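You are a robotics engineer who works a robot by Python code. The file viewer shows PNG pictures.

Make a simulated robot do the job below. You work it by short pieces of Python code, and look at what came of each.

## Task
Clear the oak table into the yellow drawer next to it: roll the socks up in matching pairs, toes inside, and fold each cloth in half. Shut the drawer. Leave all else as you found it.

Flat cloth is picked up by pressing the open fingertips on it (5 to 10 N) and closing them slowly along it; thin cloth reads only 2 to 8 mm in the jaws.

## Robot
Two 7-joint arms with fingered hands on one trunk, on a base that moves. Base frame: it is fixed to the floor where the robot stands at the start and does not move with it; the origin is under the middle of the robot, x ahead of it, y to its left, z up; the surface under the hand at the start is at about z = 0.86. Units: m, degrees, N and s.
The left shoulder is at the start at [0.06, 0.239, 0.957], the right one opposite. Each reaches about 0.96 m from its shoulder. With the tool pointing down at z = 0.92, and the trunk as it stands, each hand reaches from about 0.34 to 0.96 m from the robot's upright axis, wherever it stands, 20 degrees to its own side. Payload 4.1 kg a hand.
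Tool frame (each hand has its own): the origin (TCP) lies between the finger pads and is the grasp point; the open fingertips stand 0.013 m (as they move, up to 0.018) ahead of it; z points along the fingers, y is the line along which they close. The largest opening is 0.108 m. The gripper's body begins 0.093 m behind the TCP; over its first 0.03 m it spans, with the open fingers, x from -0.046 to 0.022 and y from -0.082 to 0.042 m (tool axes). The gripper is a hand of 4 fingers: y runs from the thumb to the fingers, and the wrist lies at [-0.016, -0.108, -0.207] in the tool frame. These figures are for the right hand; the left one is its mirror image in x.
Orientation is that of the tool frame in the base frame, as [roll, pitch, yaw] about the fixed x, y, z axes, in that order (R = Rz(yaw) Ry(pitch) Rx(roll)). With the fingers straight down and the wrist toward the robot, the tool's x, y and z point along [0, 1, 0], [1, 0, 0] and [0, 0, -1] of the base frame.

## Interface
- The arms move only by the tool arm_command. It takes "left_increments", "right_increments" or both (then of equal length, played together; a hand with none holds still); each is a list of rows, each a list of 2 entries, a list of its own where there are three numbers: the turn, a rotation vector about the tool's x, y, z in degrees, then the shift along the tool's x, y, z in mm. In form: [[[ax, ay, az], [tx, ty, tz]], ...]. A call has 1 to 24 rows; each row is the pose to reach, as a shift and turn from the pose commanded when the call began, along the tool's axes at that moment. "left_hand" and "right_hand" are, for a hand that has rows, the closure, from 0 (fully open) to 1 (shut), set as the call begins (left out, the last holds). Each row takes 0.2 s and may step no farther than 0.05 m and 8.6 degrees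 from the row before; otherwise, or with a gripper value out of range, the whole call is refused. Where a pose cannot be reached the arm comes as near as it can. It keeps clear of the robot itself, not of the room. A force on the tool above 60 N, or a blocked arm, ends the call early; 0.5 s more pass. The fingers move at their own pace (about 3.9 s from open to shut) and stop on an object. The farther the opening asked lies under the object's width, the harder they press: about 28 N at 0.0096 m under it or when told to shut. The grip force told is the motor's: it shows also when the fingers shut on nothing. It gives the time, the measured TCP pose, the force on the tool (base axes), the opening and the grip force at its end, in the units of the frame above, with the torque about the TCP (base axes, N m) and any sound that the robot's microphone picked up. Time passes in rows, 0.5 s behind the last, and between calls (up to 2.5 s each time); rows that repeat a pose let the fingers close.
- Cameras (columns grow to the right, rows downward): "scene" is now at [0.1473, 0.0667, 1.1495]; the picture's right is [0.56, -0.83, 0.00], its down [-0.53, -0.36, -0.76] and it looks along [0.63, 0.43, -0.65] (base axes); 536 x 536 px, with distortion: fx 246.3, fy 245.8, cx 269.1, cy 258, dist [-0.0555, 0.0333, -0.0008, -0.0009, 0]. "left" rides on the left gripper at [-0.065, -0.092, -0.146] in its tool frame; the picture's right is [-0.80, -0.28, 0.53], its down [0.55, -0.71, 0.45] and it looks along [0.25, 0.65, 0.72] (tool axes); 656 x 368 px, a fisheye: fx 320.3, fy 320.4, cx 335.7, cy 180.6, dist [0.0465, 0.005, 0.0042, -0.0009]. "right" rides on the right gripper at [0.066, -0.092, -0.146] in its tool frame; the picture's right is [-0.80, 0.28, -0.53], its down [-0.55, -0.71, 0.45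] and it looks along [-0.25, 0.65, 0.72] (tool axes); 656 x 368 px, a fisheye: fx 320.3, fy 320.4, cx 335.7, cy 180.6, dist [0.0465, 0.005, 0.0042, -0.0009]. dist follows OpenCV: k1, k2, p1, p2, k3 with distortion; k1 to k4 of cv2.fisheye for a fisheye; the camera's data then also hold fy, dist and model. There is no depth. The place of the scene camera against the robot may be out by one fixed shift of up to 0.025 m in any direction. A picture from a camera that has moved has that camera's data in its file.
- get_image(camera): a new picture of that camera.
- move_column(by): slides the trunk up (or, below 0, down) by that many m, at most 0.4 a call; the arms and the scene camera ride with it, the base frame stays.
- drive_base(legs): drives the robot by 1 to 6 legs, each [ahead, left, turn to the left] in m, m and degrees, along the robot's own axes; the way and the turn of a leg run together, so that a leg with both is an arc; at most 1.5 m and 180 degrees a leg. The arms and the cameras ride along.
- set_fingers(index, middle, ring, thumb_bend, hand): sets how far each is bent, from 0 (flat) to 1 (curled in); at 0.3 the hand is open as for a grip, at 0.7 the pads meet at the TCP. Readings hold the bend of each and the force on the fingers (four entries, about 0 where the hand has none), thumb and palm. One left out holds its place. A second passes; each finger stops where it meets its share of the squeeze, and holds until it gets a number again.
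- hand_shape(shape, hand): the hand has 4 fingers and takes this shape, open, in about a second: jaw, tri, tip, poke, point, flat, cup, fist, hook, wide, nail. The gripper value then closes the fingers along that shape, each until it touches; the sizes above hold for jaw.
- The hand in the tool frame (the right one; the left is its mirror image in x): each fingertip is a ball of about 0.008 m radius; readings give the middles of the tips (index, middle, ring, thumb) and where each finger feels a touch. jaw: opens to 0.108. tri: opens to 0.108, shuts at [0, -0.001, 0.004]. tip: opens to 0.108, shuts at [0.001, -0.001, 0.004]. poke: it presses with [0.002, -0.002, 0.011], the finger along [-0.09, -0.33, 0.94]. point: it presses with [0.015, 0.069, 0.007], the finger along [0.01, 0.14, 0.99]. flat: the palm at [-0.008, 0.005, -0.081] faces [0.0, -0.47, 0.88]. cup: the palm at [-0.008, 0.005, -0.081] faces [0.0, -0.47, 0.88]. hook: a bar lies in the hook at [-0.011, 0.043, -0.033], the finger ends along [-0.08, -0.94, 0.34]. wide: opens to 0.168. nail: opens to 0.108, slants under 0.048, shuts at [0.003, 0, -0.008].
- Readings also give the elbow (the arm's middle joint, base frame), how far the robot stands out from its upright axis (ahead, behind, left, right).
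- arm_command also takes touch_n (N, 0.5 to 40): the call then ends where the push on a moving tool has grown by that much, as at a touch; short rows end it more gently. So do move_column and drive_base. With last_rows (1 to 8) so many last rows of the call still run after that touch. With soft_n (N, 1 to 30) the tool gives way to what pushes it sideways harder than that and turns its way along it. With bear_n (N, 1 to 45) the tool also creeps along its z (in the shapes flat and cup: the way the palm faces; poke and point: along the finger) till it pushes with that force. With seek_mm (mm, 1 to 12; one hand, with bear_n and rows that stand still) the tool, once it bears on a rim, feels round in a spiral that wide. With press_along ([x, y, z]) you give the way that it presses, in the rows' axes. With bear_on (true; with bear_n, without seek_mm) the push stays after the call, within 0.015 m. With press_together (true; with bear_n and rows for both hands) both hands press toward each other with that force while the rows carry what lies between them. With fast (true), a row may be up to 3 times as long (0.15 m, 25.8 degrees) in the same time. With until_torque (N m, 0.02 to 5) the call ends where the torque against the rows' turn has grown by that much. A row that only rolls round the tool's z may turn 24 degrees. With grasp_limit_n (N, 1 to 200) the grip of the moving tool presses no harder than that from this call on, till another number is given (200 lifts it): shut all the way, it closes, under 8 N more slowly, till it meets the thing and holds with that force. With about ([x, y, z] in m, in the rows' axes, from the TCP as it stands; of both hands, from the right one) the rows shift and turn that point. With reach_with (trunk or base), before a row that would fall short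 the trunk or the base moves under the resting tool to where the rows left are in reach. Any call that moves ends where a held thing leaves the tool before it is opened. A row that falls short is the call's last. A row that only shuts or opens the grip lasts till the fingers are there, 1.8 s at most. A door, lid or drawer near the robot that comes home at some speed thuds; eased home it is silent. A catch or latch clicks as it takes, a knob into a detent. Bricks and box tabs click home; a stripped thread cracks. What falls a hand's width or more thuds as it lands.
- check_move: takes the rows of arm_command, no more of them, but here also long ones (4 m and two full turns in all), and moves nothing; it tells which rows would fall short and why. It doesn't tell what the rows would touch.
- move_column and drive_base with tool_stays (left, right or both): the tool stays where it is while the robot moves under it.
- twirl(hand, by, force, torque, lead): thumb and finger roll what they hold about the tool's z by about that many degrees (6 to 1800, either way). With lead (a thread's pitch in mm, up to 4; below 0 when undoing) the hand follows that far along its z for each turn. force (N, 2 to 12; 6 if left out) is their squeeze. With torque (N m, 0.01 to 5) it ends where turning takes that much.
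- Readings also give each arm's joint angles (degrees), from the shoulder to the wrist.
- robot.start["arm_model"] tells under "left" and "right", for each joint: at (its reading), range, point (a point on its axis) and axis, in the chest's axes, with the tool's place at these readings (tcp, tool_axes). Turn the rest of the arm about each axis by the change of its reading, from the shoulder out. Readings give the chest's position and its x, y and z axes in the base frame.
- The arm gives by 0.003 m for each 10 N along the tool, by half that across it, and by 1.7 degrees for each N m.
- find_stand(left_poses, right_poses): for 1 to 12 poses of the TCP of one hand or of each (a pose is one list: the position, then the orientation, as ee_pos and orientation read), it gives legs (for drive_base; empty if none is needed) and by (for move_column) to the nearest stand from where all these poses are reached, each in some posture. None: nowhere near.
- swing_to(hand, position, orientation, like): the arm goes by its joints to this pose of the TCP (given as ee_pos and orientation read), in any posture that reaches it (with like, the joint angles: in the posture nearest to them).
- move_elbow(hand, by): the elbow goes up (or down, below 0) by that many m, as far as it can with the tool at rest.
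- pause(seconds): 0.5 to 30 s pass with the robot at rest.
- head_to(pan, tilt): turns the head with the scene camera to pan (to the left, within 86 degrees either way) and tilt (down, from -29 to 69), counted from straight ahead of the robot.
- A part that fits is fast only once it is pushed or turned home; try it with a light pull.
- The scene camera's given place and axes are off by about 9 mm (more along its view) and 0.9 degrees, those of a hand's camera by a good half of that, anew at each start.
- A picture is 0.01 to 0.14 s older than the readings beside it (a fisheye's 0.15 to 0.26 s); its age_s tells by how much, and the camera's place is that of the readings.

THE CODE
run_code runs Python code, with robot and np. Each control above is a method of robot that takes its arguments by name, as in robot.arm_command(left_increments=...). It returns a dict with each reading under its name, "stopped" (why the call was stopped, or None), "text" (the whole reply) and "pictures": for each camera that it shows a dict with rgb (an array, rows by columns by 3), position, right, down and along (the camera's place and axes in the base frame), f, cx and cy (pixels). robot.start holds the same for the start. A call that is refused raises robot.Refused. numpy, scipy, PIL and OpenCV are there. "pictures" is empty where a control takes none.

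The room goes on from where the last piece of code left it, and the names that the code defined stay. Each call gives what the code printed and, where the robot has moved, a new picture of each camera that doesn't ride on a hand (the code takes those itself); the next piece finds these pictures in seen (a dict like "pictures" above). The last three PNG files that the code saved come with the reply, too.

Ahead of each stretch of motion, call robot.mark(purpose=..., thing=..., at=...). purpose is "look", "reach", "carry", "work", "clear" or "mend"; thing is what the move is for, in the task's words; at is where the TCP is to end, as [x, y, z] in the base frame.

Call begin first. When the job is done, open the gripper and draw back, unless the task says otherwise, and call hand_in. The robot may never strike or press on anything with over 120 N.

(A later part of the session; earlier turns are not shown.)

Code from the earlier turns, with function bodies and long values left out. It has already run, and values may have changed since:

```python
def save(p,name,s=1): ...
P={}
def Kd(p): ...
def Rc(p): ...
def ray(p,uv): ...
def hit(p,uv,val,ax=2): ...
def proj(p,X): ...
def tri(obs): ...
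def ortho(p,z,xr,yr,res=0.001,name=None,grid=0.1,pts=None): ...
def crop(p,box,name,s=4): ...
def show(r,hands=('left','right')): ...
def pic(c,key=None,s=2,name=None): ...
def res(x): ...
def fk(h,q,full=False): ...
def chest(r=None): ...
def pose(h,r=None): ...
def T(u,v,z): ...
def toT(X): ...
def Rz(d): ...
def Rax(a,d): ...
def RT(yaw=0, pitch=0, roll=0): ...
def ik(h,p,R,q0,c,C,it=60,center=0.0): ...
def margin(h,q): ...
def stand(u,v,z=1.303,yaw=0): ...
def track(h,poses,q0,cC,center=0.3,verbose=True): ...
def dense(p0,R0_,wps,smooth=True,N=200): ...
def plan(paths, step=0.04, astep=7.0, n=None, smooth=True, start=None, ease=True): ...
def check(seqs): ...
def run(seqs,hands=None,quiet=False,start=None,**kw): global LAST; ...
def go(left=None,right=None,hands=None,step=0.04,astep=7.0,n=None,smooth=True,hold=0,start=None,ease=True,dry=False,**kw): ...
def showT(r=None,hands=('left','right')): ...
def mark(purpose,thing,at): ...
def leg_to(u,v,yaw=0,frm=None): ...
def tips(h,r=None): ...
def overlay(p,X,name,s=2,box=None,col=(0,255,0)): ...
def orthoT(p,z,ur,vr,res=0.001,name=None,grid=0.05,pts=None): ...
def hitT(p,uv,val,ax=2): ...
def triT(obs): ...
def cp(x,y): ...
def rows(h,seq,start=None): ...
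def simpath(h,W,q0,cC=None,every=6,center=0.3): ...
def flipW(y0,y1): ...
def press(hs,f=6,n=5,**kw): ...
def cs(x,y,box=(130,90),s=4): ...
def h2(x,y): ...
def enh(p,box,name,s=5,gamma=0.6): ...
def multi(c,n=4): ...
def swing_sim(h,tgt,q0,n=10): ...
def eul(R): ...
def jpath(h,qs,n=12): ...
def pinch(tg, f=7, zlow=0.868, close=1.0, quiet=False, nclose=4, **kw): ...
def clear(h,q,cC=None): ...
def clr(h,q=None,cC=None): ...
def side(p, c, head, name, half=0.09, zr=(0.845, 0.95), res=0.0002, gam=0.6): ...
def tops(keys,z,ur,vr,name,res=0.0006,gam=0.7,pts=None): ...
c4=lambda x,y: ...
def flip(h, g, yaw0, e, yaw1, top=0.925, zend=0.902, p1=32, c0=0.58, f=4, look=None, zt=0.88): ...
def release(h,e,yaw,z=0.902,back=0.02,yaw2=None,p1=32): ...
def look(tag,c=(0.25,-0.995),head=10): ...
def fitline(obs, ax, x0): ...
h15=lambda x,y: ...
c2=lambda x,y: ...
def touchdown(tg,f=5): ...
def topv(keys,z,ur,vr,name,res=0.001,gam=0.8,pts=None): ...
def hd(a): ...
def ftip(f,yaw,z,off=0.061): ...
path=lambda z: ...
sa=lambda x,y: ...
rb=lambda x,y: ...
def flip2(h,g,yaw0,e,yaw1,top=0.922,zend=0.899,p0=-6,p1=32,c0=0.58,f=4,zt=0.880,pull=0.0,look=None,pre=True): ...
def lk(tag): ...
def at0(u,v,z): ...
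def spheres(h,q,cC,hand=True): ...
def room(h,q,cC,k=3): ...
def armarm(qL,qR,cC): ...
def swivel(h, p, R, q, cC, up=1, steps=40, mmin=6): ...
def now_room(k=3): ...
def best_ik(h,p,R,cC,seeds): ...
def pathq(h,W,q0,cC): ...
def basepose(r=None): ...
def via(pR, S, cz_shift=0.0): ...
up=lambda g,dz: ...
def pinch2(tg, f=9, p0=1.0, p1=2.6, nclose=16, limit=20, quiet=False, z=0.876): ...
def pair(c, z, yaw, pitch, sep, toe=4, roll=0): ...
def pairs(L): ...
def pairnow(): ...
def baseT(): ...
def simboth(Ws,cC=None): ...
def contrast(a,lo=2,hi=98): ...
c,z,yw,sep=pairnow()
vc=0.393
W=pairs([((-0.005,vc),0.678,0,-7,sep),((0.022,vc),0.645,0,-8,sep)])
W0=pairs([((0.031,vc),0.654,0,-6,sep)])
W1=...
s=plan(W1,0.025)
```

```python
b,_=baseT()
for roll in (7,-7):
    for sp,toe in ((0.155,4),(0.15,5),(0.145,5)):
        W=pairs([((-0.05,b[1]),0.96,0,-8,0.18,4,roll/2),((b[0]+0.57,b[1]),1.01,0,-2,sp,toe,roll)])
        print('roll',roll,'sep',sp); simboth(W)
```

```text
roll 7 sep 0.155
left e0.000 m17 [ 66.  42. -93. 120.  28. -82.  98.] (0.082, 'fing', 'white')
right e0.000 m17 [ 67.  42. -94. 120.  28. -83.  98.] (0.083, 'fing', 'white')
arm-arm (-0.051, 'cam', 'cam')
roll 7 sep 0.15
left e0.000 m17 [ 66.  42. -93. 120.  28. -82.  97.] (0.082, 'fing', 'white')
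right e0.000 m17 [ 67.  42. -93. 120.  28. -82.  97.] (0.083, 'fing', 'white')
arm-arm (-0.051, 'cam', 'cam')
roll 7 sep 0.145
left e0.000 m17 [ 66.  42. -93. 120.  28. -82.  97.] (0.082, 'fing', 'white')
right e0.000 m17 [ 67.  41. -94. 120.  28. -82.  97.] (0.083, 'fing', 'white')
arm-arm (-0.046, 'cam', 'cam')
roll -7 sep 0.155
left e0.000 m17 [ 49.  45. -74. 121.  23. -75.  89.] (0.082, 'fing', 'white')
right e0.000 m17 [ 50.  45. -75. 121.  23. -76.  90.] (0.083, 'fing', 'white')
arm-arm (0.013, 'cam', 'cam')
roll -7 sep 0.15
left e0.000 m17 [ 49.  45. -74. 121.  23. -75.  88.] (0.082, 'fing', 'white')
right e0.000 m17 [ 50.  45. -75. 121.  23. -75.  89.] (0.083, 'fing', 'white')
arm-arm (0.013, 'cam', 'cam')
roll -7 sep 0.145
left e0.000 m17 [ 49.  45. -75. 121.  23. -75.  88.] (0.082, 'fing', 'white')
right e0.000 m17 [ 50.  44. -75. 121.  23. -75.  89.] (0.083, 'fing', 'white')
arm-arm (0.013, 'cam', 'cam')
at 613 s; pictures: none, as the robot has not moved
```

```python
THING='cream cloth'
sep2=0.148; toe2=5; roll2=-7
W=pairs([((-0.05,b[1]),0.965,0,-8,0.178,4,-3.5),((b[0]+0.55,b[1]),1.01,0,-2,sep2,toe2,roll2)])
mark('reach',THING,T(0.218,-0.66,0.89))
s=plan(W,0.035)
if 'every row' in check(s):
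    run(s,hands={'left':0.25,'right':0.25})
    leg=leg_to(-0.385,-0.66,0); print(leg)
    LAST=robot.drive_base(legs=[leg]); showT(LAST)
    lk('c0'); P['s_c0']=multi('scene',3)
    save(P['l_c0'],'a.png',1.5); save(P['r_c0'],'b.png',1.5)
    topv(['l_c0','r_c0','s_c0'],0.86,(0.05,0.8),(-0.9,-0.45),'c.png',res=0.001)
```

```text
check: every row is in reach
left fingertips at the last pose, as now bent (base frame): [[0.487, 0.484, 1.003], [0.486, 0.501, 1.001], [0.485, 0.519, 1.004], [0.384, 0.491, 1.007]]
right fingertips at the last pose, as now bent (base frame): [[0.507, 0.364, 1.005], [0.511, 0.346, 1.003], [0.515, 0.328, 1.003], [0.411, 0.325, 1.009]]
t 615.1 stopped: None base uv [-0.5369  0.3977] hd 8.9 chest z 1.386
  left uvz [0.0127 0.4712 1.0095] [-177.7, 6.7, 94.0] F [-0.3  0.7  1. ] gap 0.0818 grip 0.1 ff [0.1, 0.0, 0.0, 0.0, 0.0, 0.1]
     q [75.3, 49.0, -108.2, 124.9, 21.1, -62.9, 116.3] elbow [-0.12  0.83  1.36] bend [0.4, 0.4, 0.4, 0.39]
  right uvz [0.0131 0.324  1.0099] [-177.8, -7.0, 103.5] F [-2.3 -0.9 -1.2] gap 0.0848 grip 0.0 ff [0.0, 0.0, 0.0, 0.1, 0.1, 0.0]
     q [67.6, 49.1, -98.9, 125.0, 21.7, -67.3, 109.4] elbow [-0.13 -0.05  1.32] bend [0.4, 0.4, 0.4, 0.38]
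  extra: ["left joints allow a turn about the tool's z of: [360.0, -80.0]", "right joints allow a turn about the tool's z of: [80.0, -360.0]", 'stops so far: 1, the hardest at 91 N']
[0.1528, -1.0576, 0.1]
t 621.0 stopped: None base uv [-0.3841 -0.6538] hd 9.0 chest z 1.386
  left uvz [ 0.1641 -0.573   1.0091] [-177.7, 6.7, 94.2] F [-0.4  0.4  1.4] gap 0.0818 grip 0.1 ff [0.1, 0.0, 0.0, 0.0, 0.0, 0.0]
     q [75.2, 49.0, -108.2, 124.9, 21.0, -62.9, 116.4] elbow [ 0.03 -0.22  1.36] bend [0.4, 0.4, 0.4, 0.39]
  right uvz [ 0.1652 -0.7205  1.0095] [-177.9, -7.0, 103.6] F [-2.3  0.3 -0.1] gap 0.0848 grip 0.1 ff [0.0, 0.0, 0.1, 0.0, 0.0, 0.0]
     q [67.6, 49.1, -98.9, 124.9, 21.7, -67.3, 109.4] elbow [ 0.02 -1.09  1.32] bend [0.4, 0.4, 0.4, 0.38]
  extra: ['stops so far: 1, the hardest at 91 N']
at 621 s; pictures: scene, a.png, b.png, c.png
```

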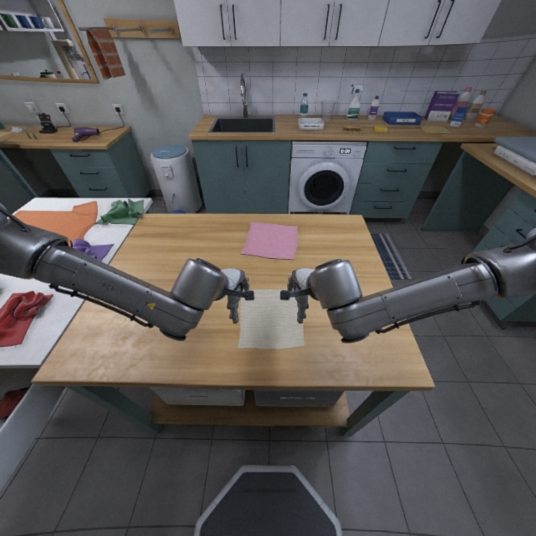

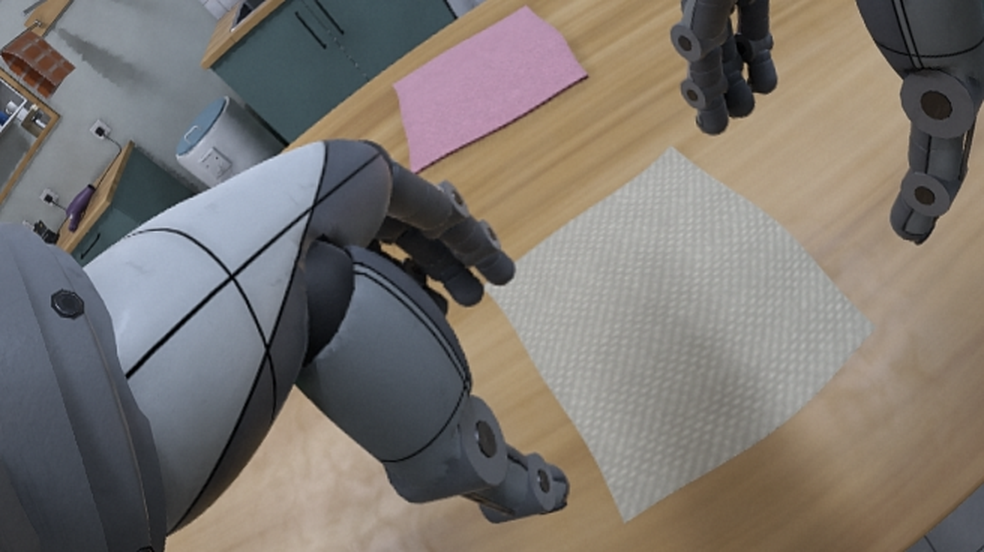

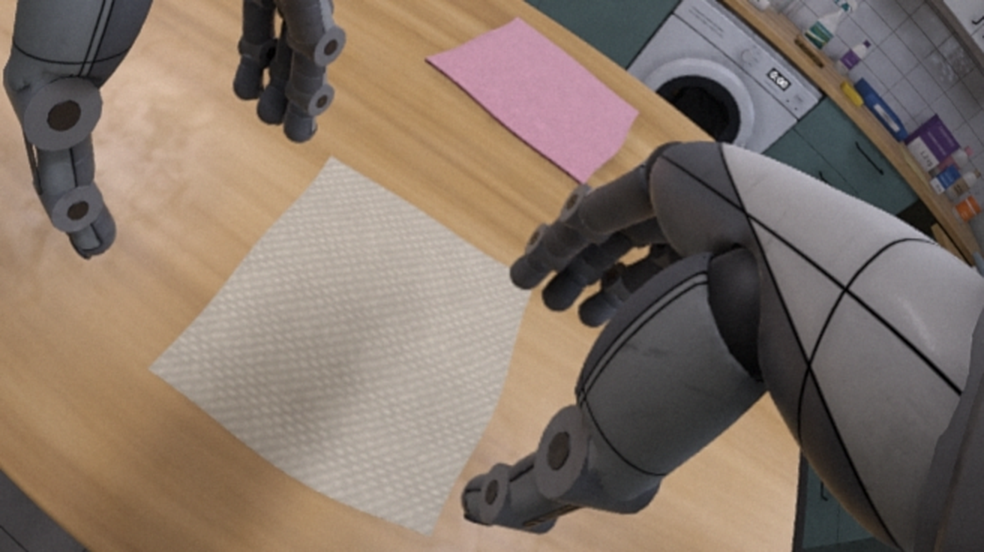

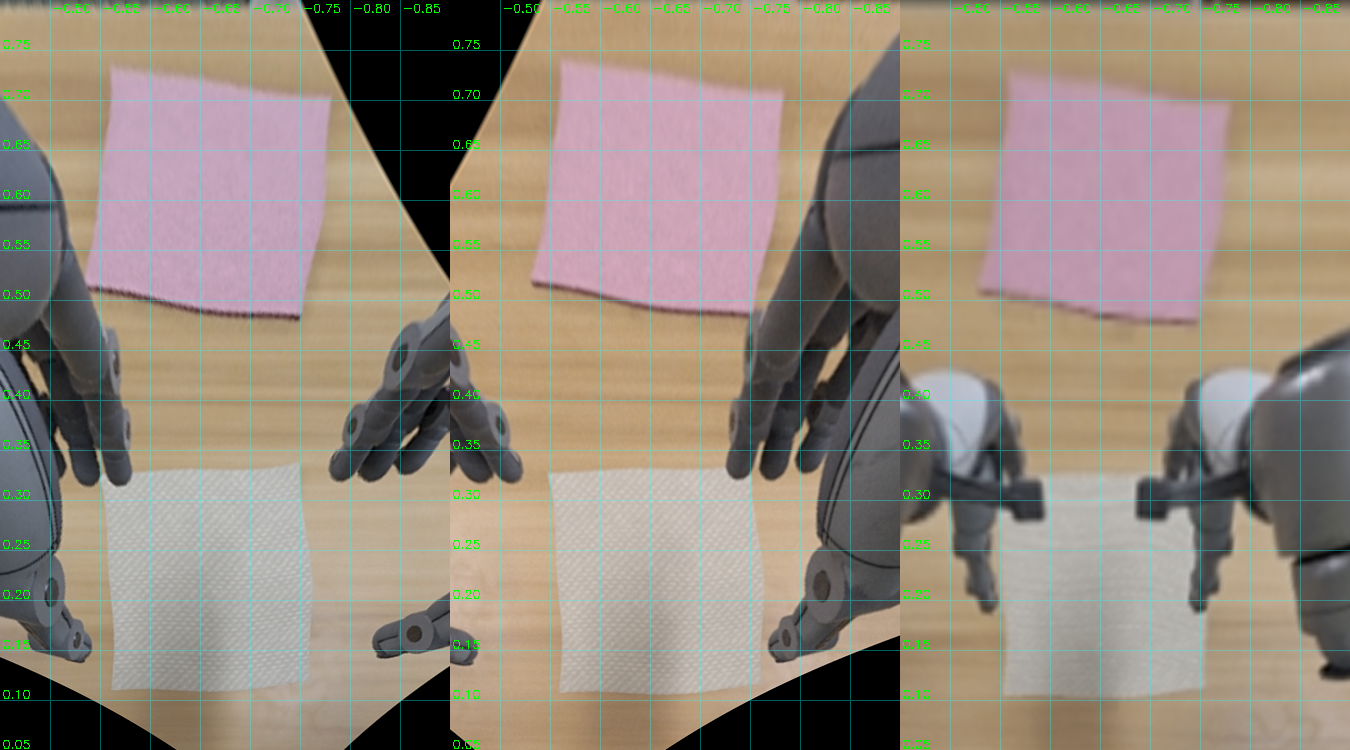

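```python
cl=hitT(P['l_c0'],np.array([[625,522],[873,329],[672,147]])/1.5,0.86); cr=hitT(P['r_c0'],np.array([[150,369],[431,535],[332,157]])/1.5,0.86)
print(np.round(cl,4),np.round(cr,4))
def pinch3(c,yaw,sp,toe,roll,f=9,p0=1.2,p1=2.8,nclose=16,limit=20,z=0.876):
    a=pairs([(c,z+0.004,yaw,p0,sp,toe,roll),(c,z-0.008,yaw,p0,sp,toe,roll)])
    go(**a,step=0.004,ease=False,smooth=False,touch_n=5,quiet=True)
    hs=['left','right']
    print('touch',[np.round(toT(pose(h)[0]),4) for h in hs],'stopped' if LAST['stopped'] else 'NO TOUCH')
    press(hs,f,n=4,quiet=True)
    print('press',[(round(pose(h)[0][2],4),LAST[h+'_wrist_force'][2],LAST[h+'_ft_torque']) for h in hs])
    s={}
    for h in hs:
        p,R=pose(h); s[h]=[(p,R@Rax([1,0,0],-(p1-p0)*min(1,(i+1)/(nclose-3))**2)) for i in range(nclose)]
    return run(s,hands={h:1.0 for h in hs},bear_n=f,grasp_limit_n=limit)
cc=(0.217,-0.660); yc=2.8; sep2=0.15; toe2=5; roll2=-4.5
W=pairs([((0.208,-0.658),0.94,yc,0.5,sep2,toe2,-5.5),(cc,0.888,yc,1.2,sep2,toe2,roll2)])
simboth(W)
s=plan(W,0.025)
if 'every row' in check(s):
    run(s)
    lk('c1'); save(P['l_c1'],'a.png',1.5); save(P['r_c1'],'b.png',1.5)
    tp=np.vstack([toT(tips(h)) for h in ('left','right')]); print(np.round(tp,4))
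    tops(['l_c1','r_c1'],0.86,(0.08,0.36),(-0.8,-0.52),'c.png',res=0.0005,pts=tp)
```

```text
[[ 0.1101 -0.5618  0.86  ]
 [ 0.1201 -0.7574  0.86  ]
 [ 0.3352 -0.7482  0.86  ]] [[ 0.1085 -0.5607  0.86  ]
 [ 0.1178 -0.7615  0.86  ]
 [ 0.3265 -0.5498  0.86  ]]
left e0.000 m20 [ 35.  31. -69. 100.   6. -68.  80.] (0.064, 'thumb', 'oak')
right e0.000 m20 [ 35.  35. -69. 100.   9. -62.  75.] (0.064, 'thumb', 'oak')
arm-arm (0.006, 'cam', 'cam')
check: every row is in reach
left fingertips at the last pose, as now bent (base frame): [[0.848, -0.526, 0.886], [0.846, -0.508, 0.884], [0.845, -0.491, 0.887], [0.751, -0.524, 0.883]]
right fingertips at the last pose, as now bent (base frame): [[0.874, -0.648, 0.885], [0.879, -0.665, 0.884], [0.885, -0.683, 0.886], [0.785, -0.689, 0.884]]
t 622.6 stopped: None base uv [-0.3841 -0.6539] hd 9.0 chest z 1.3857
  left uvz [ 0.2132 -0.5853  0.8885] [178.8, 4.6, 96.7] F [0.2 0.1 1. ] gap 0.0818 grip 0.0 ff [0.1, 0.1, 0.0, 0.0, 0.0, 0.0]
     q [65.0, 37.2, -109.7, 102.1, 11.4, -58.2, 119.3] elbow [ 0.04 -0.26  1.27] bend [0.4, 0.4, 0.4, 0.39]
  right uvz [ 0.2209 -0.7343  0.8879] [179.0, -4.4, 106.8] F [-1.1 -0.5  0.8] gap 0.0848 grip 0.1 ff [0.0, 0.1, 0.0, 0.0, 0.1, 0.0]
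     q [58.0, 41.6, -100.8, 101.5, 10.1, -53.4, 105.7] elbow [ 0.01 -1.07  1.25] bend [0.4, 0.4, 0.4, 0.38]
  extra: ["left joints allow a turn about the tool's z of: [360.0, -60.0]", "right joints allow a turn about the tool's z of: [50.0, -360.0]", 'stops so far: 1, the hardest at 91 N']
[[ 0.2614 -0.5948  0.8862]
 [ 0.262  -0.5775  0.8849]
 [ 0.2628 -0.56    0.8874]
 [ 0.1649 -0.5792  0.8844]
 [ 0.2675 -0.7195  0.8851]
 [ 0.2696 -0.7372  0.8842]
 [ 0.272  -0.7551  0.8849]
 [ 0.1741 -0.745   0.8832]]
at 623 s; pictures: scene, a.png, b.png, c.png
```

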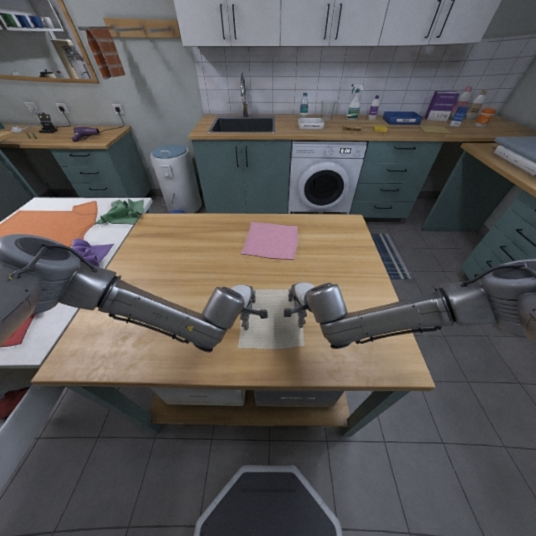

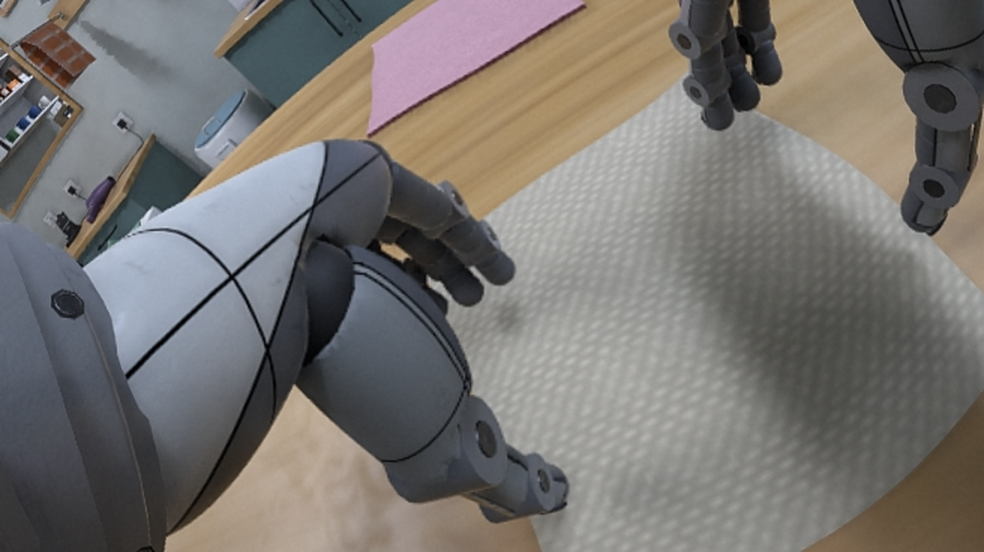

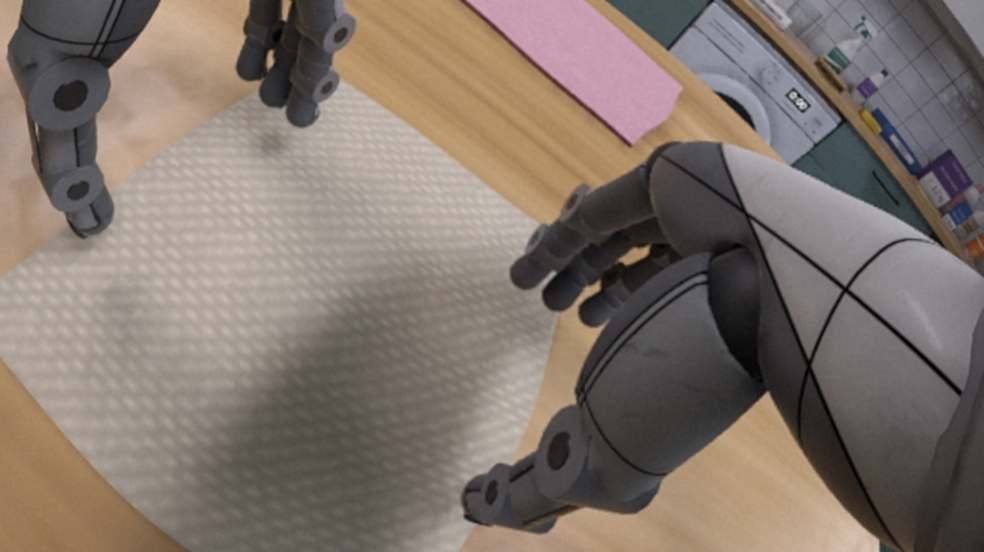

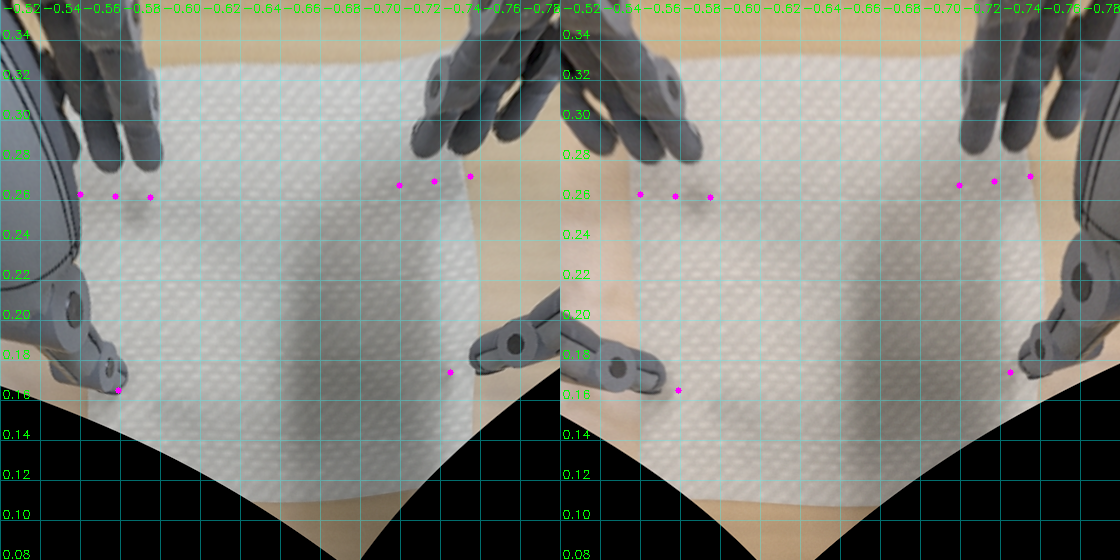

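```python
mark('work',THING,T(0.217,-0.658,0.874))
pinch3((0.217,-0.6585),yc,sep2,toe2,roll2,z=0.875)
lk('c2'); save(P['l_c2'],'a.png',1.5); save(P['r_c2'],'b.png',1.5)
tops(['l_c2','r_c2'],0.86,(0.08,0.36),(-0.8,-0.52),'c.png',res=0.0005)
```

```text
touch [array([ 0.2137, -0.5831,  0.8738]), array([ 0.2204, -0.7336,  0.8744])] stopped
press [(np.float64(0.8733), 9.3, [-0.11, 0.23, 0.05]), (np.float64(0.8731), 8.7, [-0.09, -0.09, 0.0])]
t 633.0 stopped: None base uv [-0.3842 -0.6538] hd 9.0 chest z 1.3859
  left uvz [ 0.2128 -0.5846  0.8739] [177.0, 4.3, 96.4] F [-1.9 -0.7  9.1] gap 0.0 grip 20.2 ff [0.0, 0.0, 0.0, 0.1, 0.0, 0.0]
     q [62.4, 36.1, -109.1, 99.3, 7.9, -58.2, 119.5] elbow [ 0.03 -0.27  1.25] bend [0.71, 0.72, 0.72, 0.67]
  right uvz [ 0.2196 -0.7326  0.8731] [177.4, -4.7, 107.2] F [-2.   1.   9.8] gap 0.0 grip 20.1 ff [0.1, 0.0, 0.0, 0.1, 0.1, 0.1]
     q [55.8, 40.4, -100.5, 98.7, 6.3, -52.0, 106.9] elbow [ 0.   -1.06  1.23] bend [0.71, 0.73, 0.72, 0.65]
  extra: ['left_mean force: [-1.66, -0.99, 9.16]', 'right_mean force: [-2.04, 0.83, 9.55]', "left joints allow a turn about the tool's z of: [360.0, -60.0]", "right joints allow a turn about the tool's z of: [50.0, -360.0]", 'stops so far: 1, the hardest at 91 N']
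at 633 s; pictures: scene, a.png, b.png, c.png
```

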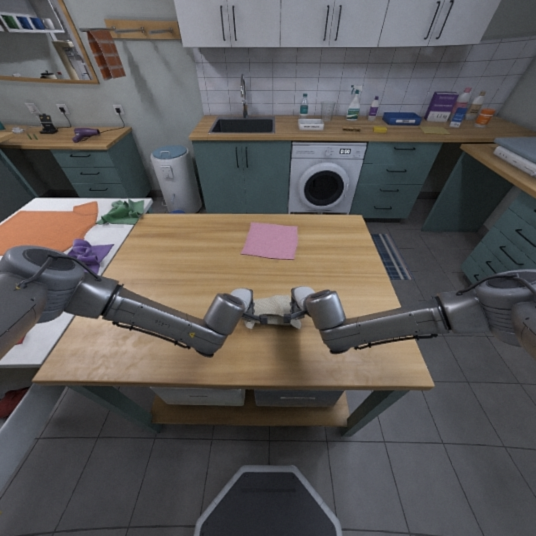

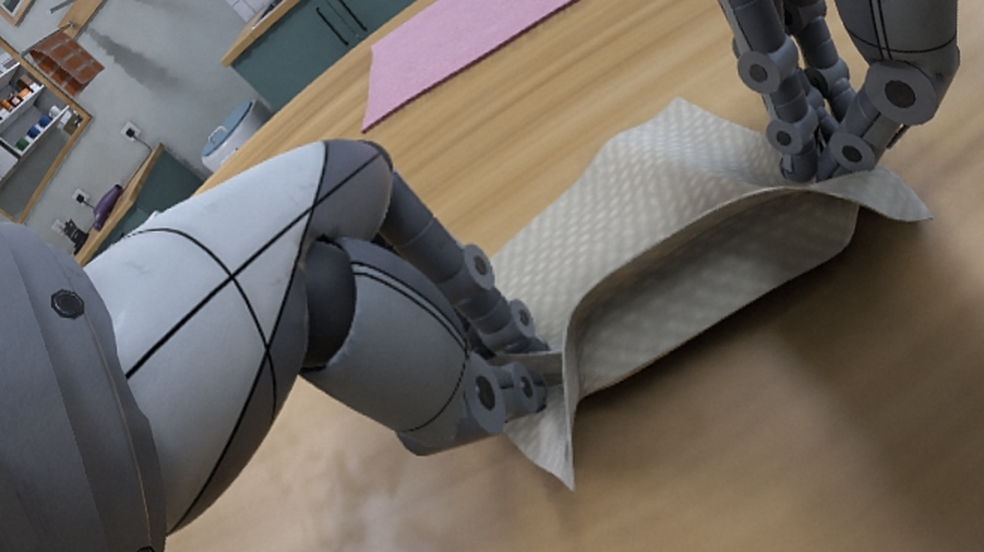

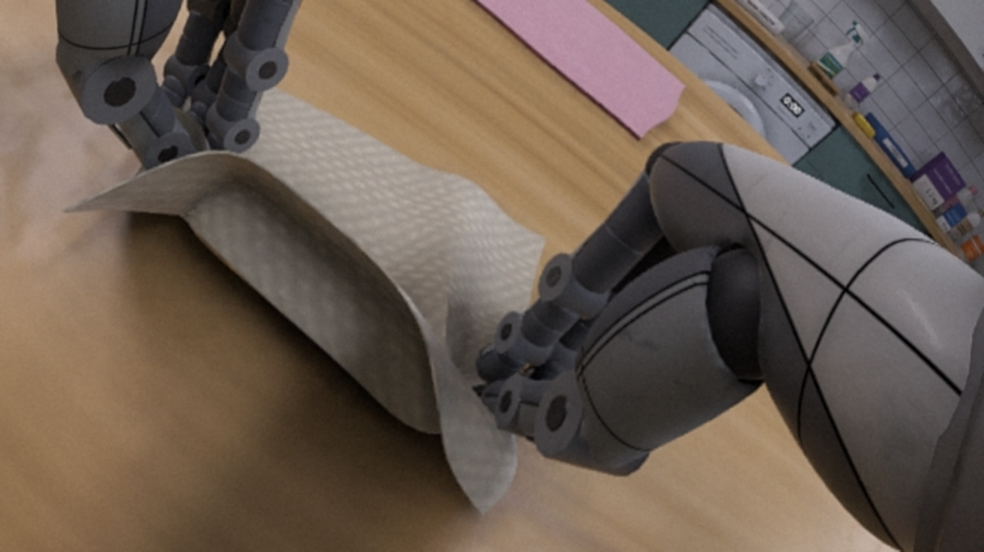

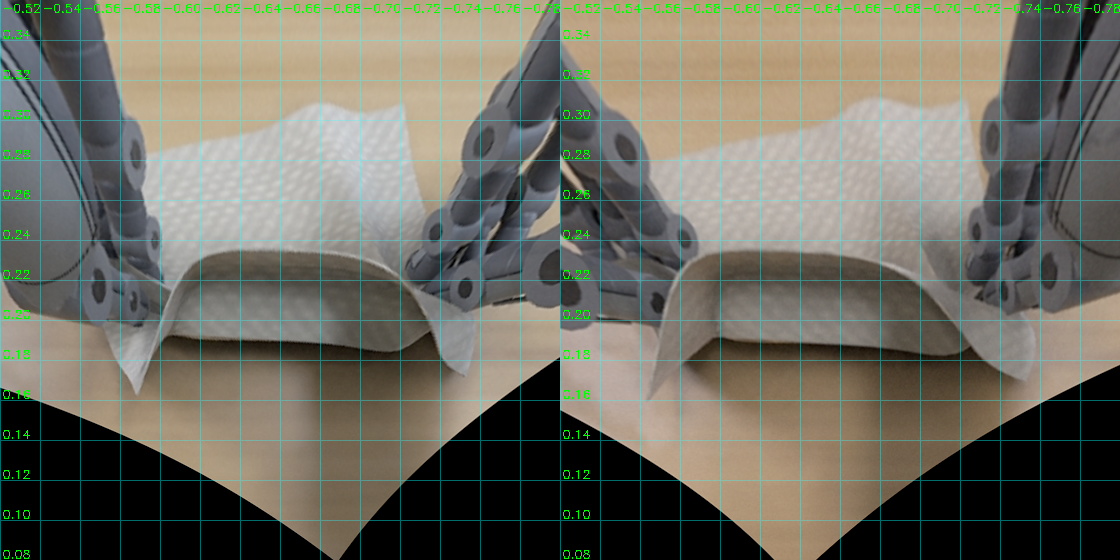

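```python
enh(P['l_c2'],(300,40,640,340),'a.png',3,0.8); enh(P['r_c2'],(30,40,380,350),'b.png',3,0.8)
P['s_c2']=multi('scene',4); enh(P['s_c2'],(220,275,330,345),'c.png',9,0.9)
for a,b_ in (((573,490),(65,210)),((930,218),(484,512)),((678,97),(543,240)),((577,400),(187,218)),((850,243),(440,432)),((700,215),(330,235)),((610,140),(445,172))):
    print(triT([(P['l_c2'],np.array(a)/1.5),(P['r_c2'],np.array(b_)/1.5)]))
```

```text
(array([ 0.1471, -0.6025,  0.908 ]), [0.0003, 0.0003])
(array([ 0.1734, -0.7549,  0.8551]), [0.0009, 0.0009])
(array([ 0.3107, -0.7231,  0.8572]), [0.0005, 0.0005])
(array([ 0.1887, -0.6047,  0.868 ]), [0.0001, 0.0001])
(array([ 0.1923, -0.7274,  0.8464]), [0.0015, 0.0015])
(array([ 0.1839, -0.6641,  0.9241]), [0.001, 0.001])
(array([ 0.2618, -0.668 ,  0.8962]), [0.0007, 0.0007])
at 633 s; pictures: a.png, b.png, c.png
```

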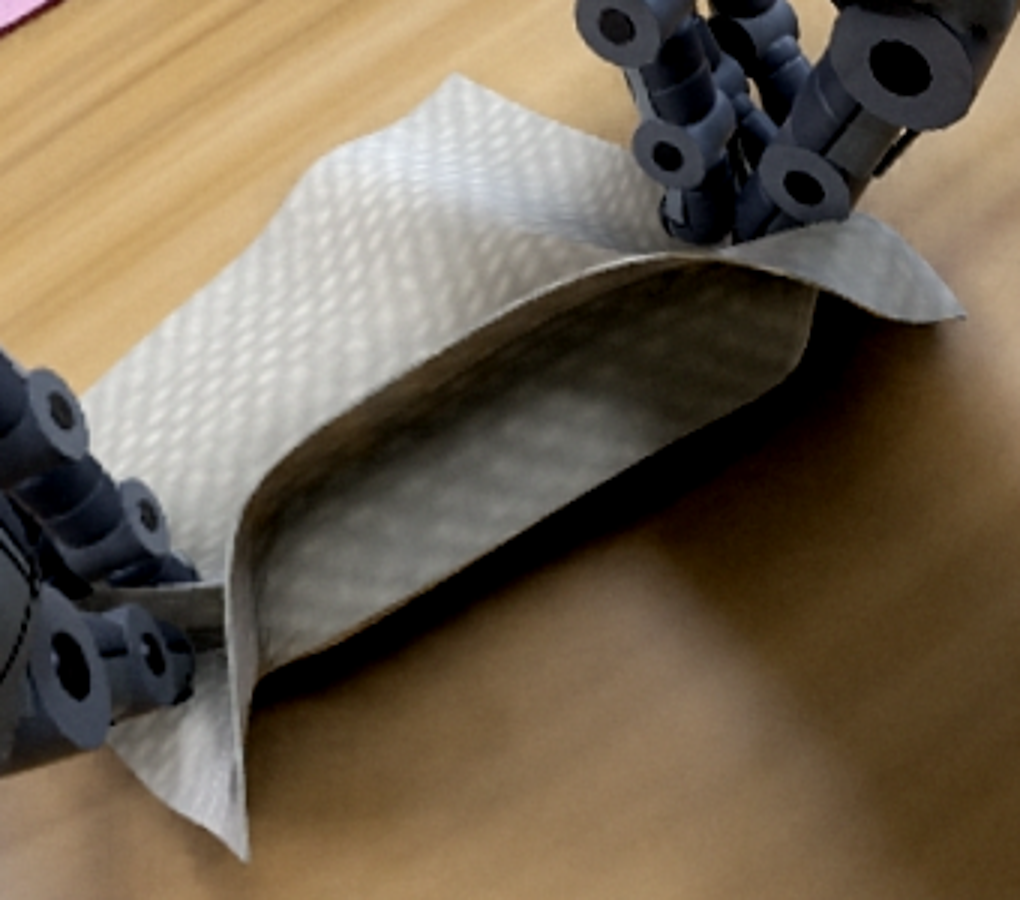

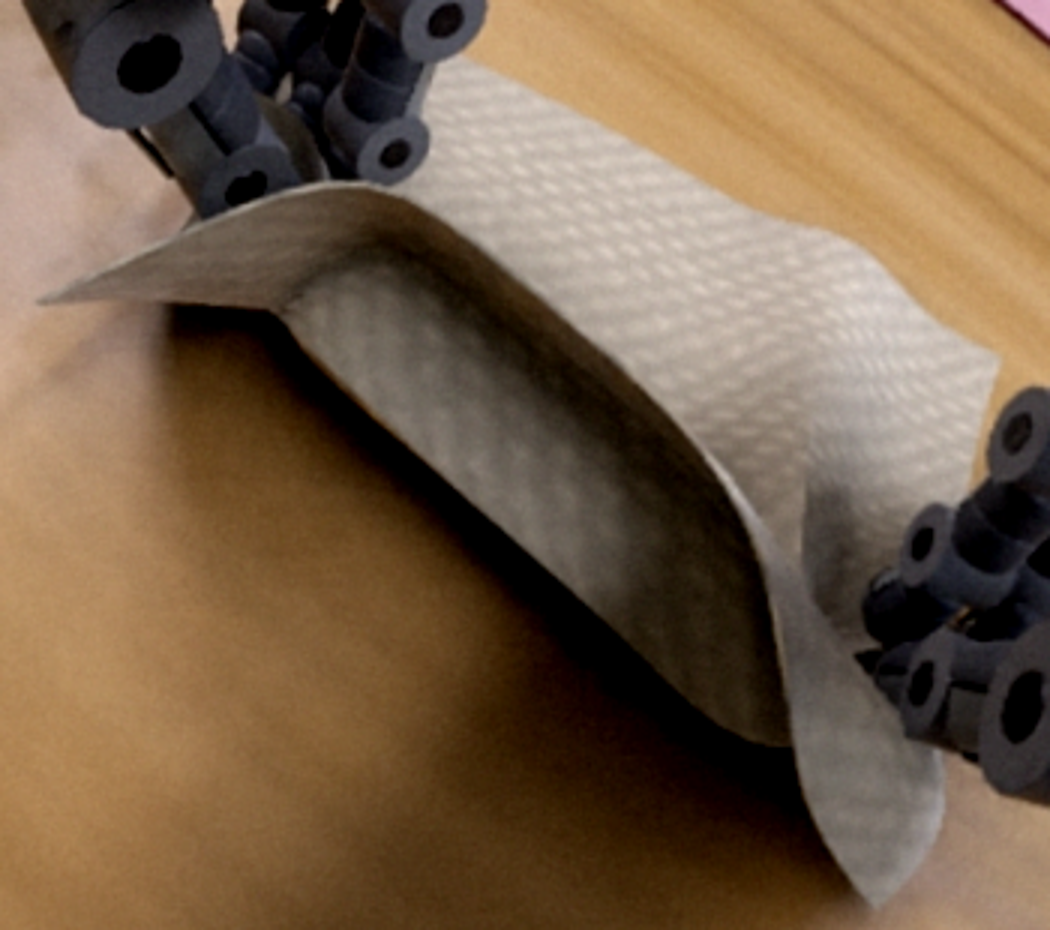

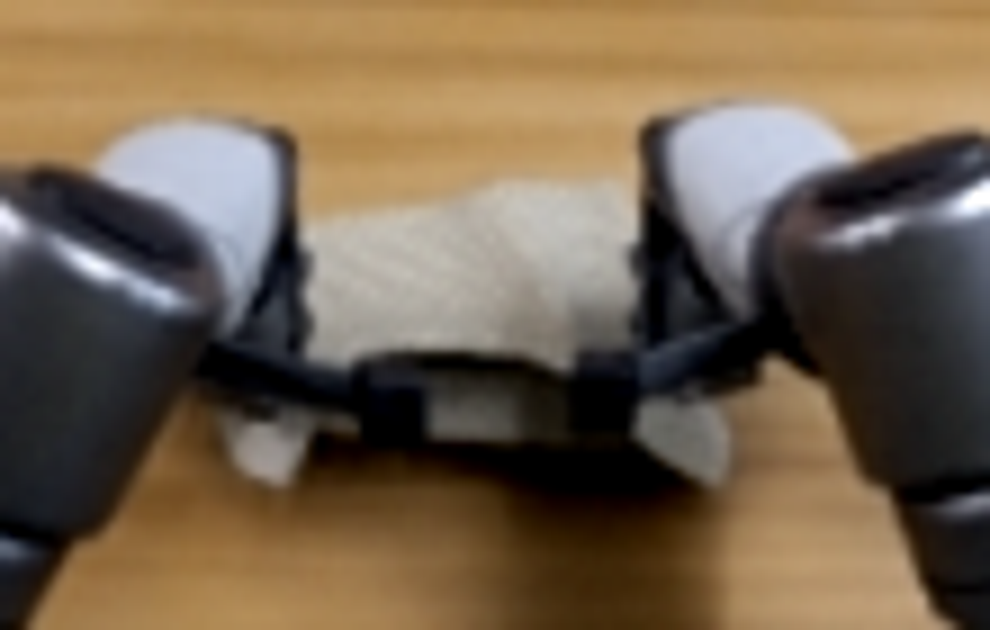

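```python
c,z,y,sp=pairnow(); print(c,z,y,sp)
mark('carry',THING,T(c[0],c[1],1.0))
W=pairs([(c,z+0.012,y,2,sp+0.002,4.5,roll2),(c,z+0.05,y,-2,sp+0.012,3,-3)])
simboth(W)
go(**W,step=0.01)
lk('c3'); P['s_c3']=multi('scene',4)
enh(P['l_c3'],(300,40,656,368),'a.png',3,0.8); enh(P['r_c3'],(20,40,400,368),'b.png',3,0.8);enh(P['s_c3'],(220,275,330,345),'c.png',9,0.9)
```

```text
[ 0.2162 -0.6586] 0.8734999999999999 2.6436610666355165 0.14814864157325233
left e0.000 m38 [ 34.  29. -61. 104.  11. -77.  73.] (0.048, 'thumb', 'oak')
right e0.000 m40 [ 35.  33. -62. 104.  15. -72.  68.] (0.048, 'thumb', 'oak')
arm-arm (0.001, 'cam', 'cam')
t 634.8 stopped: None base uv [-0.3842 -0.6538] hd 9.0 chest z 1.3866
  left uvz [ 0.2128 -0.5785  0.9202] [-177.6, 3.2, 99.1] F [-0.7 -3.7 -0.2] gap 0.0 grip 19.9 ff [0.1, 0.0, 0.0, 0.1, 0.0, 0.1]
     q [68.8, 39.1, -108.0, 106.6, 20.8, -61.1, 116.0] elbow [ 0.04 -0.26  1.3 ] bend [0.7, 0.72, 0.72, 0.67]
  right uvz [ 0.2197 -0.7376  0.9198] [-178.3, -3.0, 104.3] F [-0.1  4.5 -0.9] gap 0.0 grip 19.9 ff [0.0, 0.0, 0.0, 0.0, 0.0, 0.1]
     q [62.2, 43.0, -100.5, 106.3, 18.1, -58.3, 104.2] elbow [ 0.02 -1.07  1.27] bend [0.71, 0.72, 0.72, 0.66]
  extra: ["left joints allow a turn about the tool's z of: [360.0, -50.0]", "right joints allow a turn about the tool's z of: [50.0, -360.0]", 'stops so far: 1, the hardest at 91 N']
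at 635 s; pictures: scene, a.png, b.png, c.png
```

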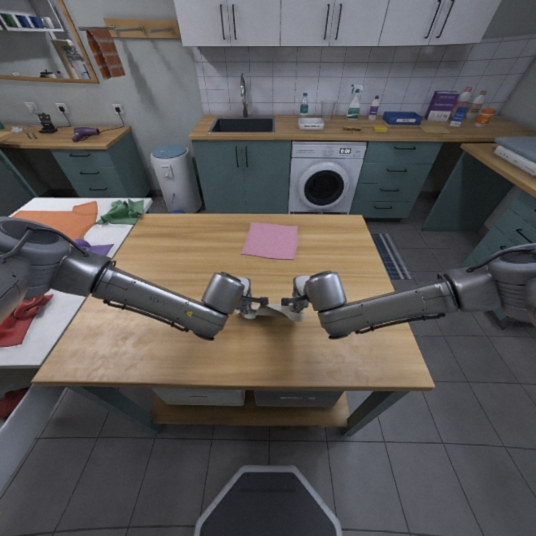

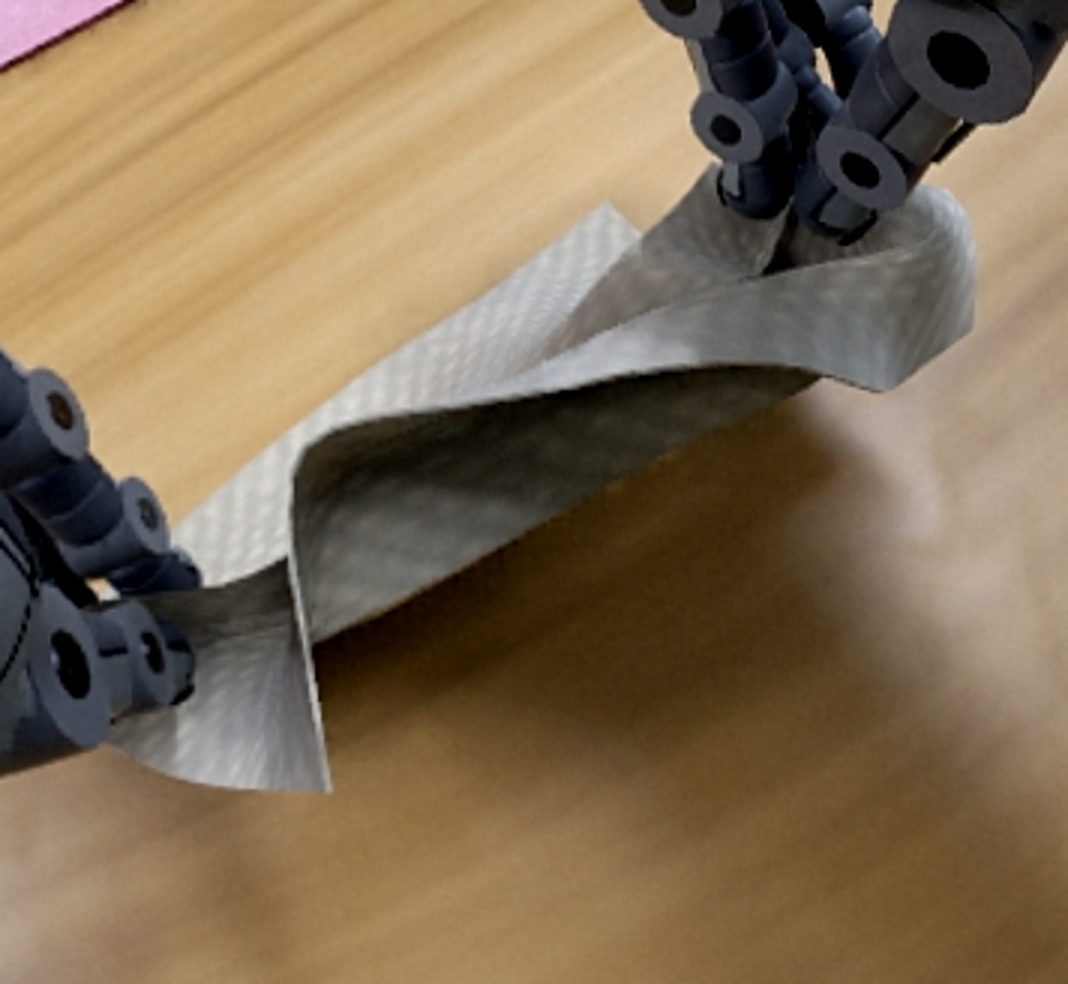

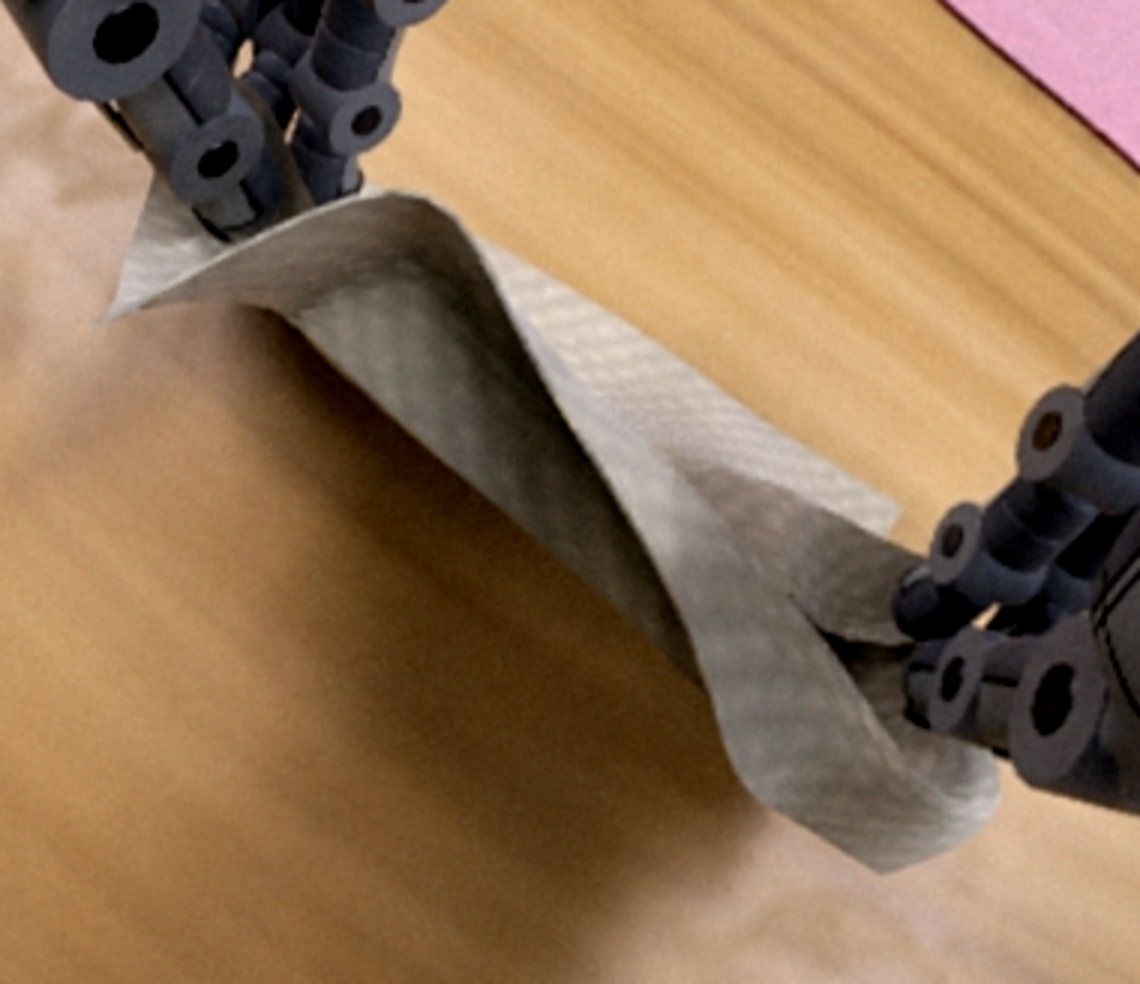

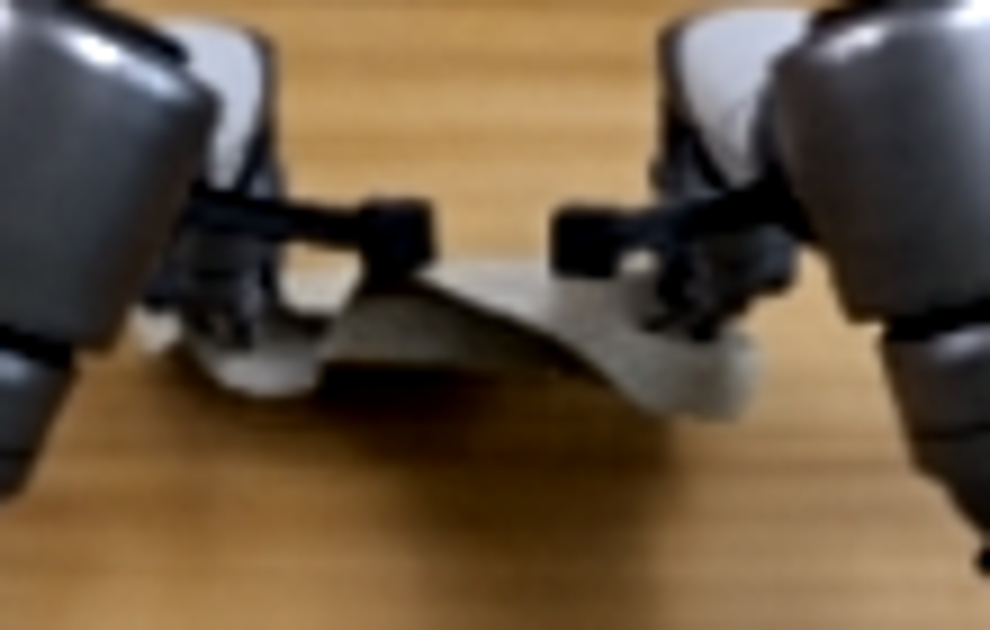

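```python
c,z,y,sp=pairnow(); print(c,z,y,sp)
W=pairs([(c,0.96,y,-6,0.158,3,-3),((c[0]-0.03,c[1]),1.02,1,-12,0.158,3,-3.5)])
simboth(W)
go(**W,step=0.025)
lk('c4'); P['s_c4']=multi('scene',4)
enh(P['l_c4'],(300,40,656,368),'a.png',3,0.8); enh(P['r_c4'],(20,40,400,368),'b.png',3,0.8);enh(P['s_c4'],(215,265,335,355),'c.png',9,0.9)
```

```text
[ 0.2163 -0.658 ] 0.9199999999999999 2.4864003757771656 0.15918822192612117
left e0.000 m25 [ 61.  44. -81. 119.  41. -77.  92.] (0.095, 'fing', 'oak')
right e0.000 m25 [ 59.  46. -78. 119.  41. -76.  87.] (0.095, 'fing', 'oak')
arm-arm (-0.002, 'cam', 'cam')
t 636.6 stopped: None base uv [-0.3842 -0.6538] hd 9.0 chest z 1.3859
  left uvz [ 0.1845 -0.5787  1.0195] [-168.3, 3.6, 98.0] F [-0.9 -2.4  0.5] gap 0.0 grip 19.9 ff [0.0, 0.0, 0.0, 0.1, 0.0, 0.1]
     q [81.2, 46.0, -105.5, 119.7, 42.3, -61.3, 108.8] elbow [ 0.05 -0.25  1.39] bend [0.7, 0.72, 0.72, 0.67]
  right uvz [ 0.1875 -0.7374  1.0197] [-168.3, -3.4, 102.3] F [-0.4  3.1 -2. ] gap 0.0 grip 19.9 ff [0.0, 0.1, 0.0, 0.0, 0.0, 0.1]
     q [74.6, 49.4, -98.2, 120.2, 41.8, -63.7, 100.3] elbow [ 0.04 -1.08  1.36] bend [0.71, 0.72, 0.72, 0.65]
  extra: ["left joints allow a turn about the tool's z of: [70.0, -50.0]", "right joints allow a turn about the tool's z of: [50.0, -50.0]", 'stops so far: 1, the hardest at 91 N']
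at 638 s; pictures: scene, a.png, b.png, c.png
```

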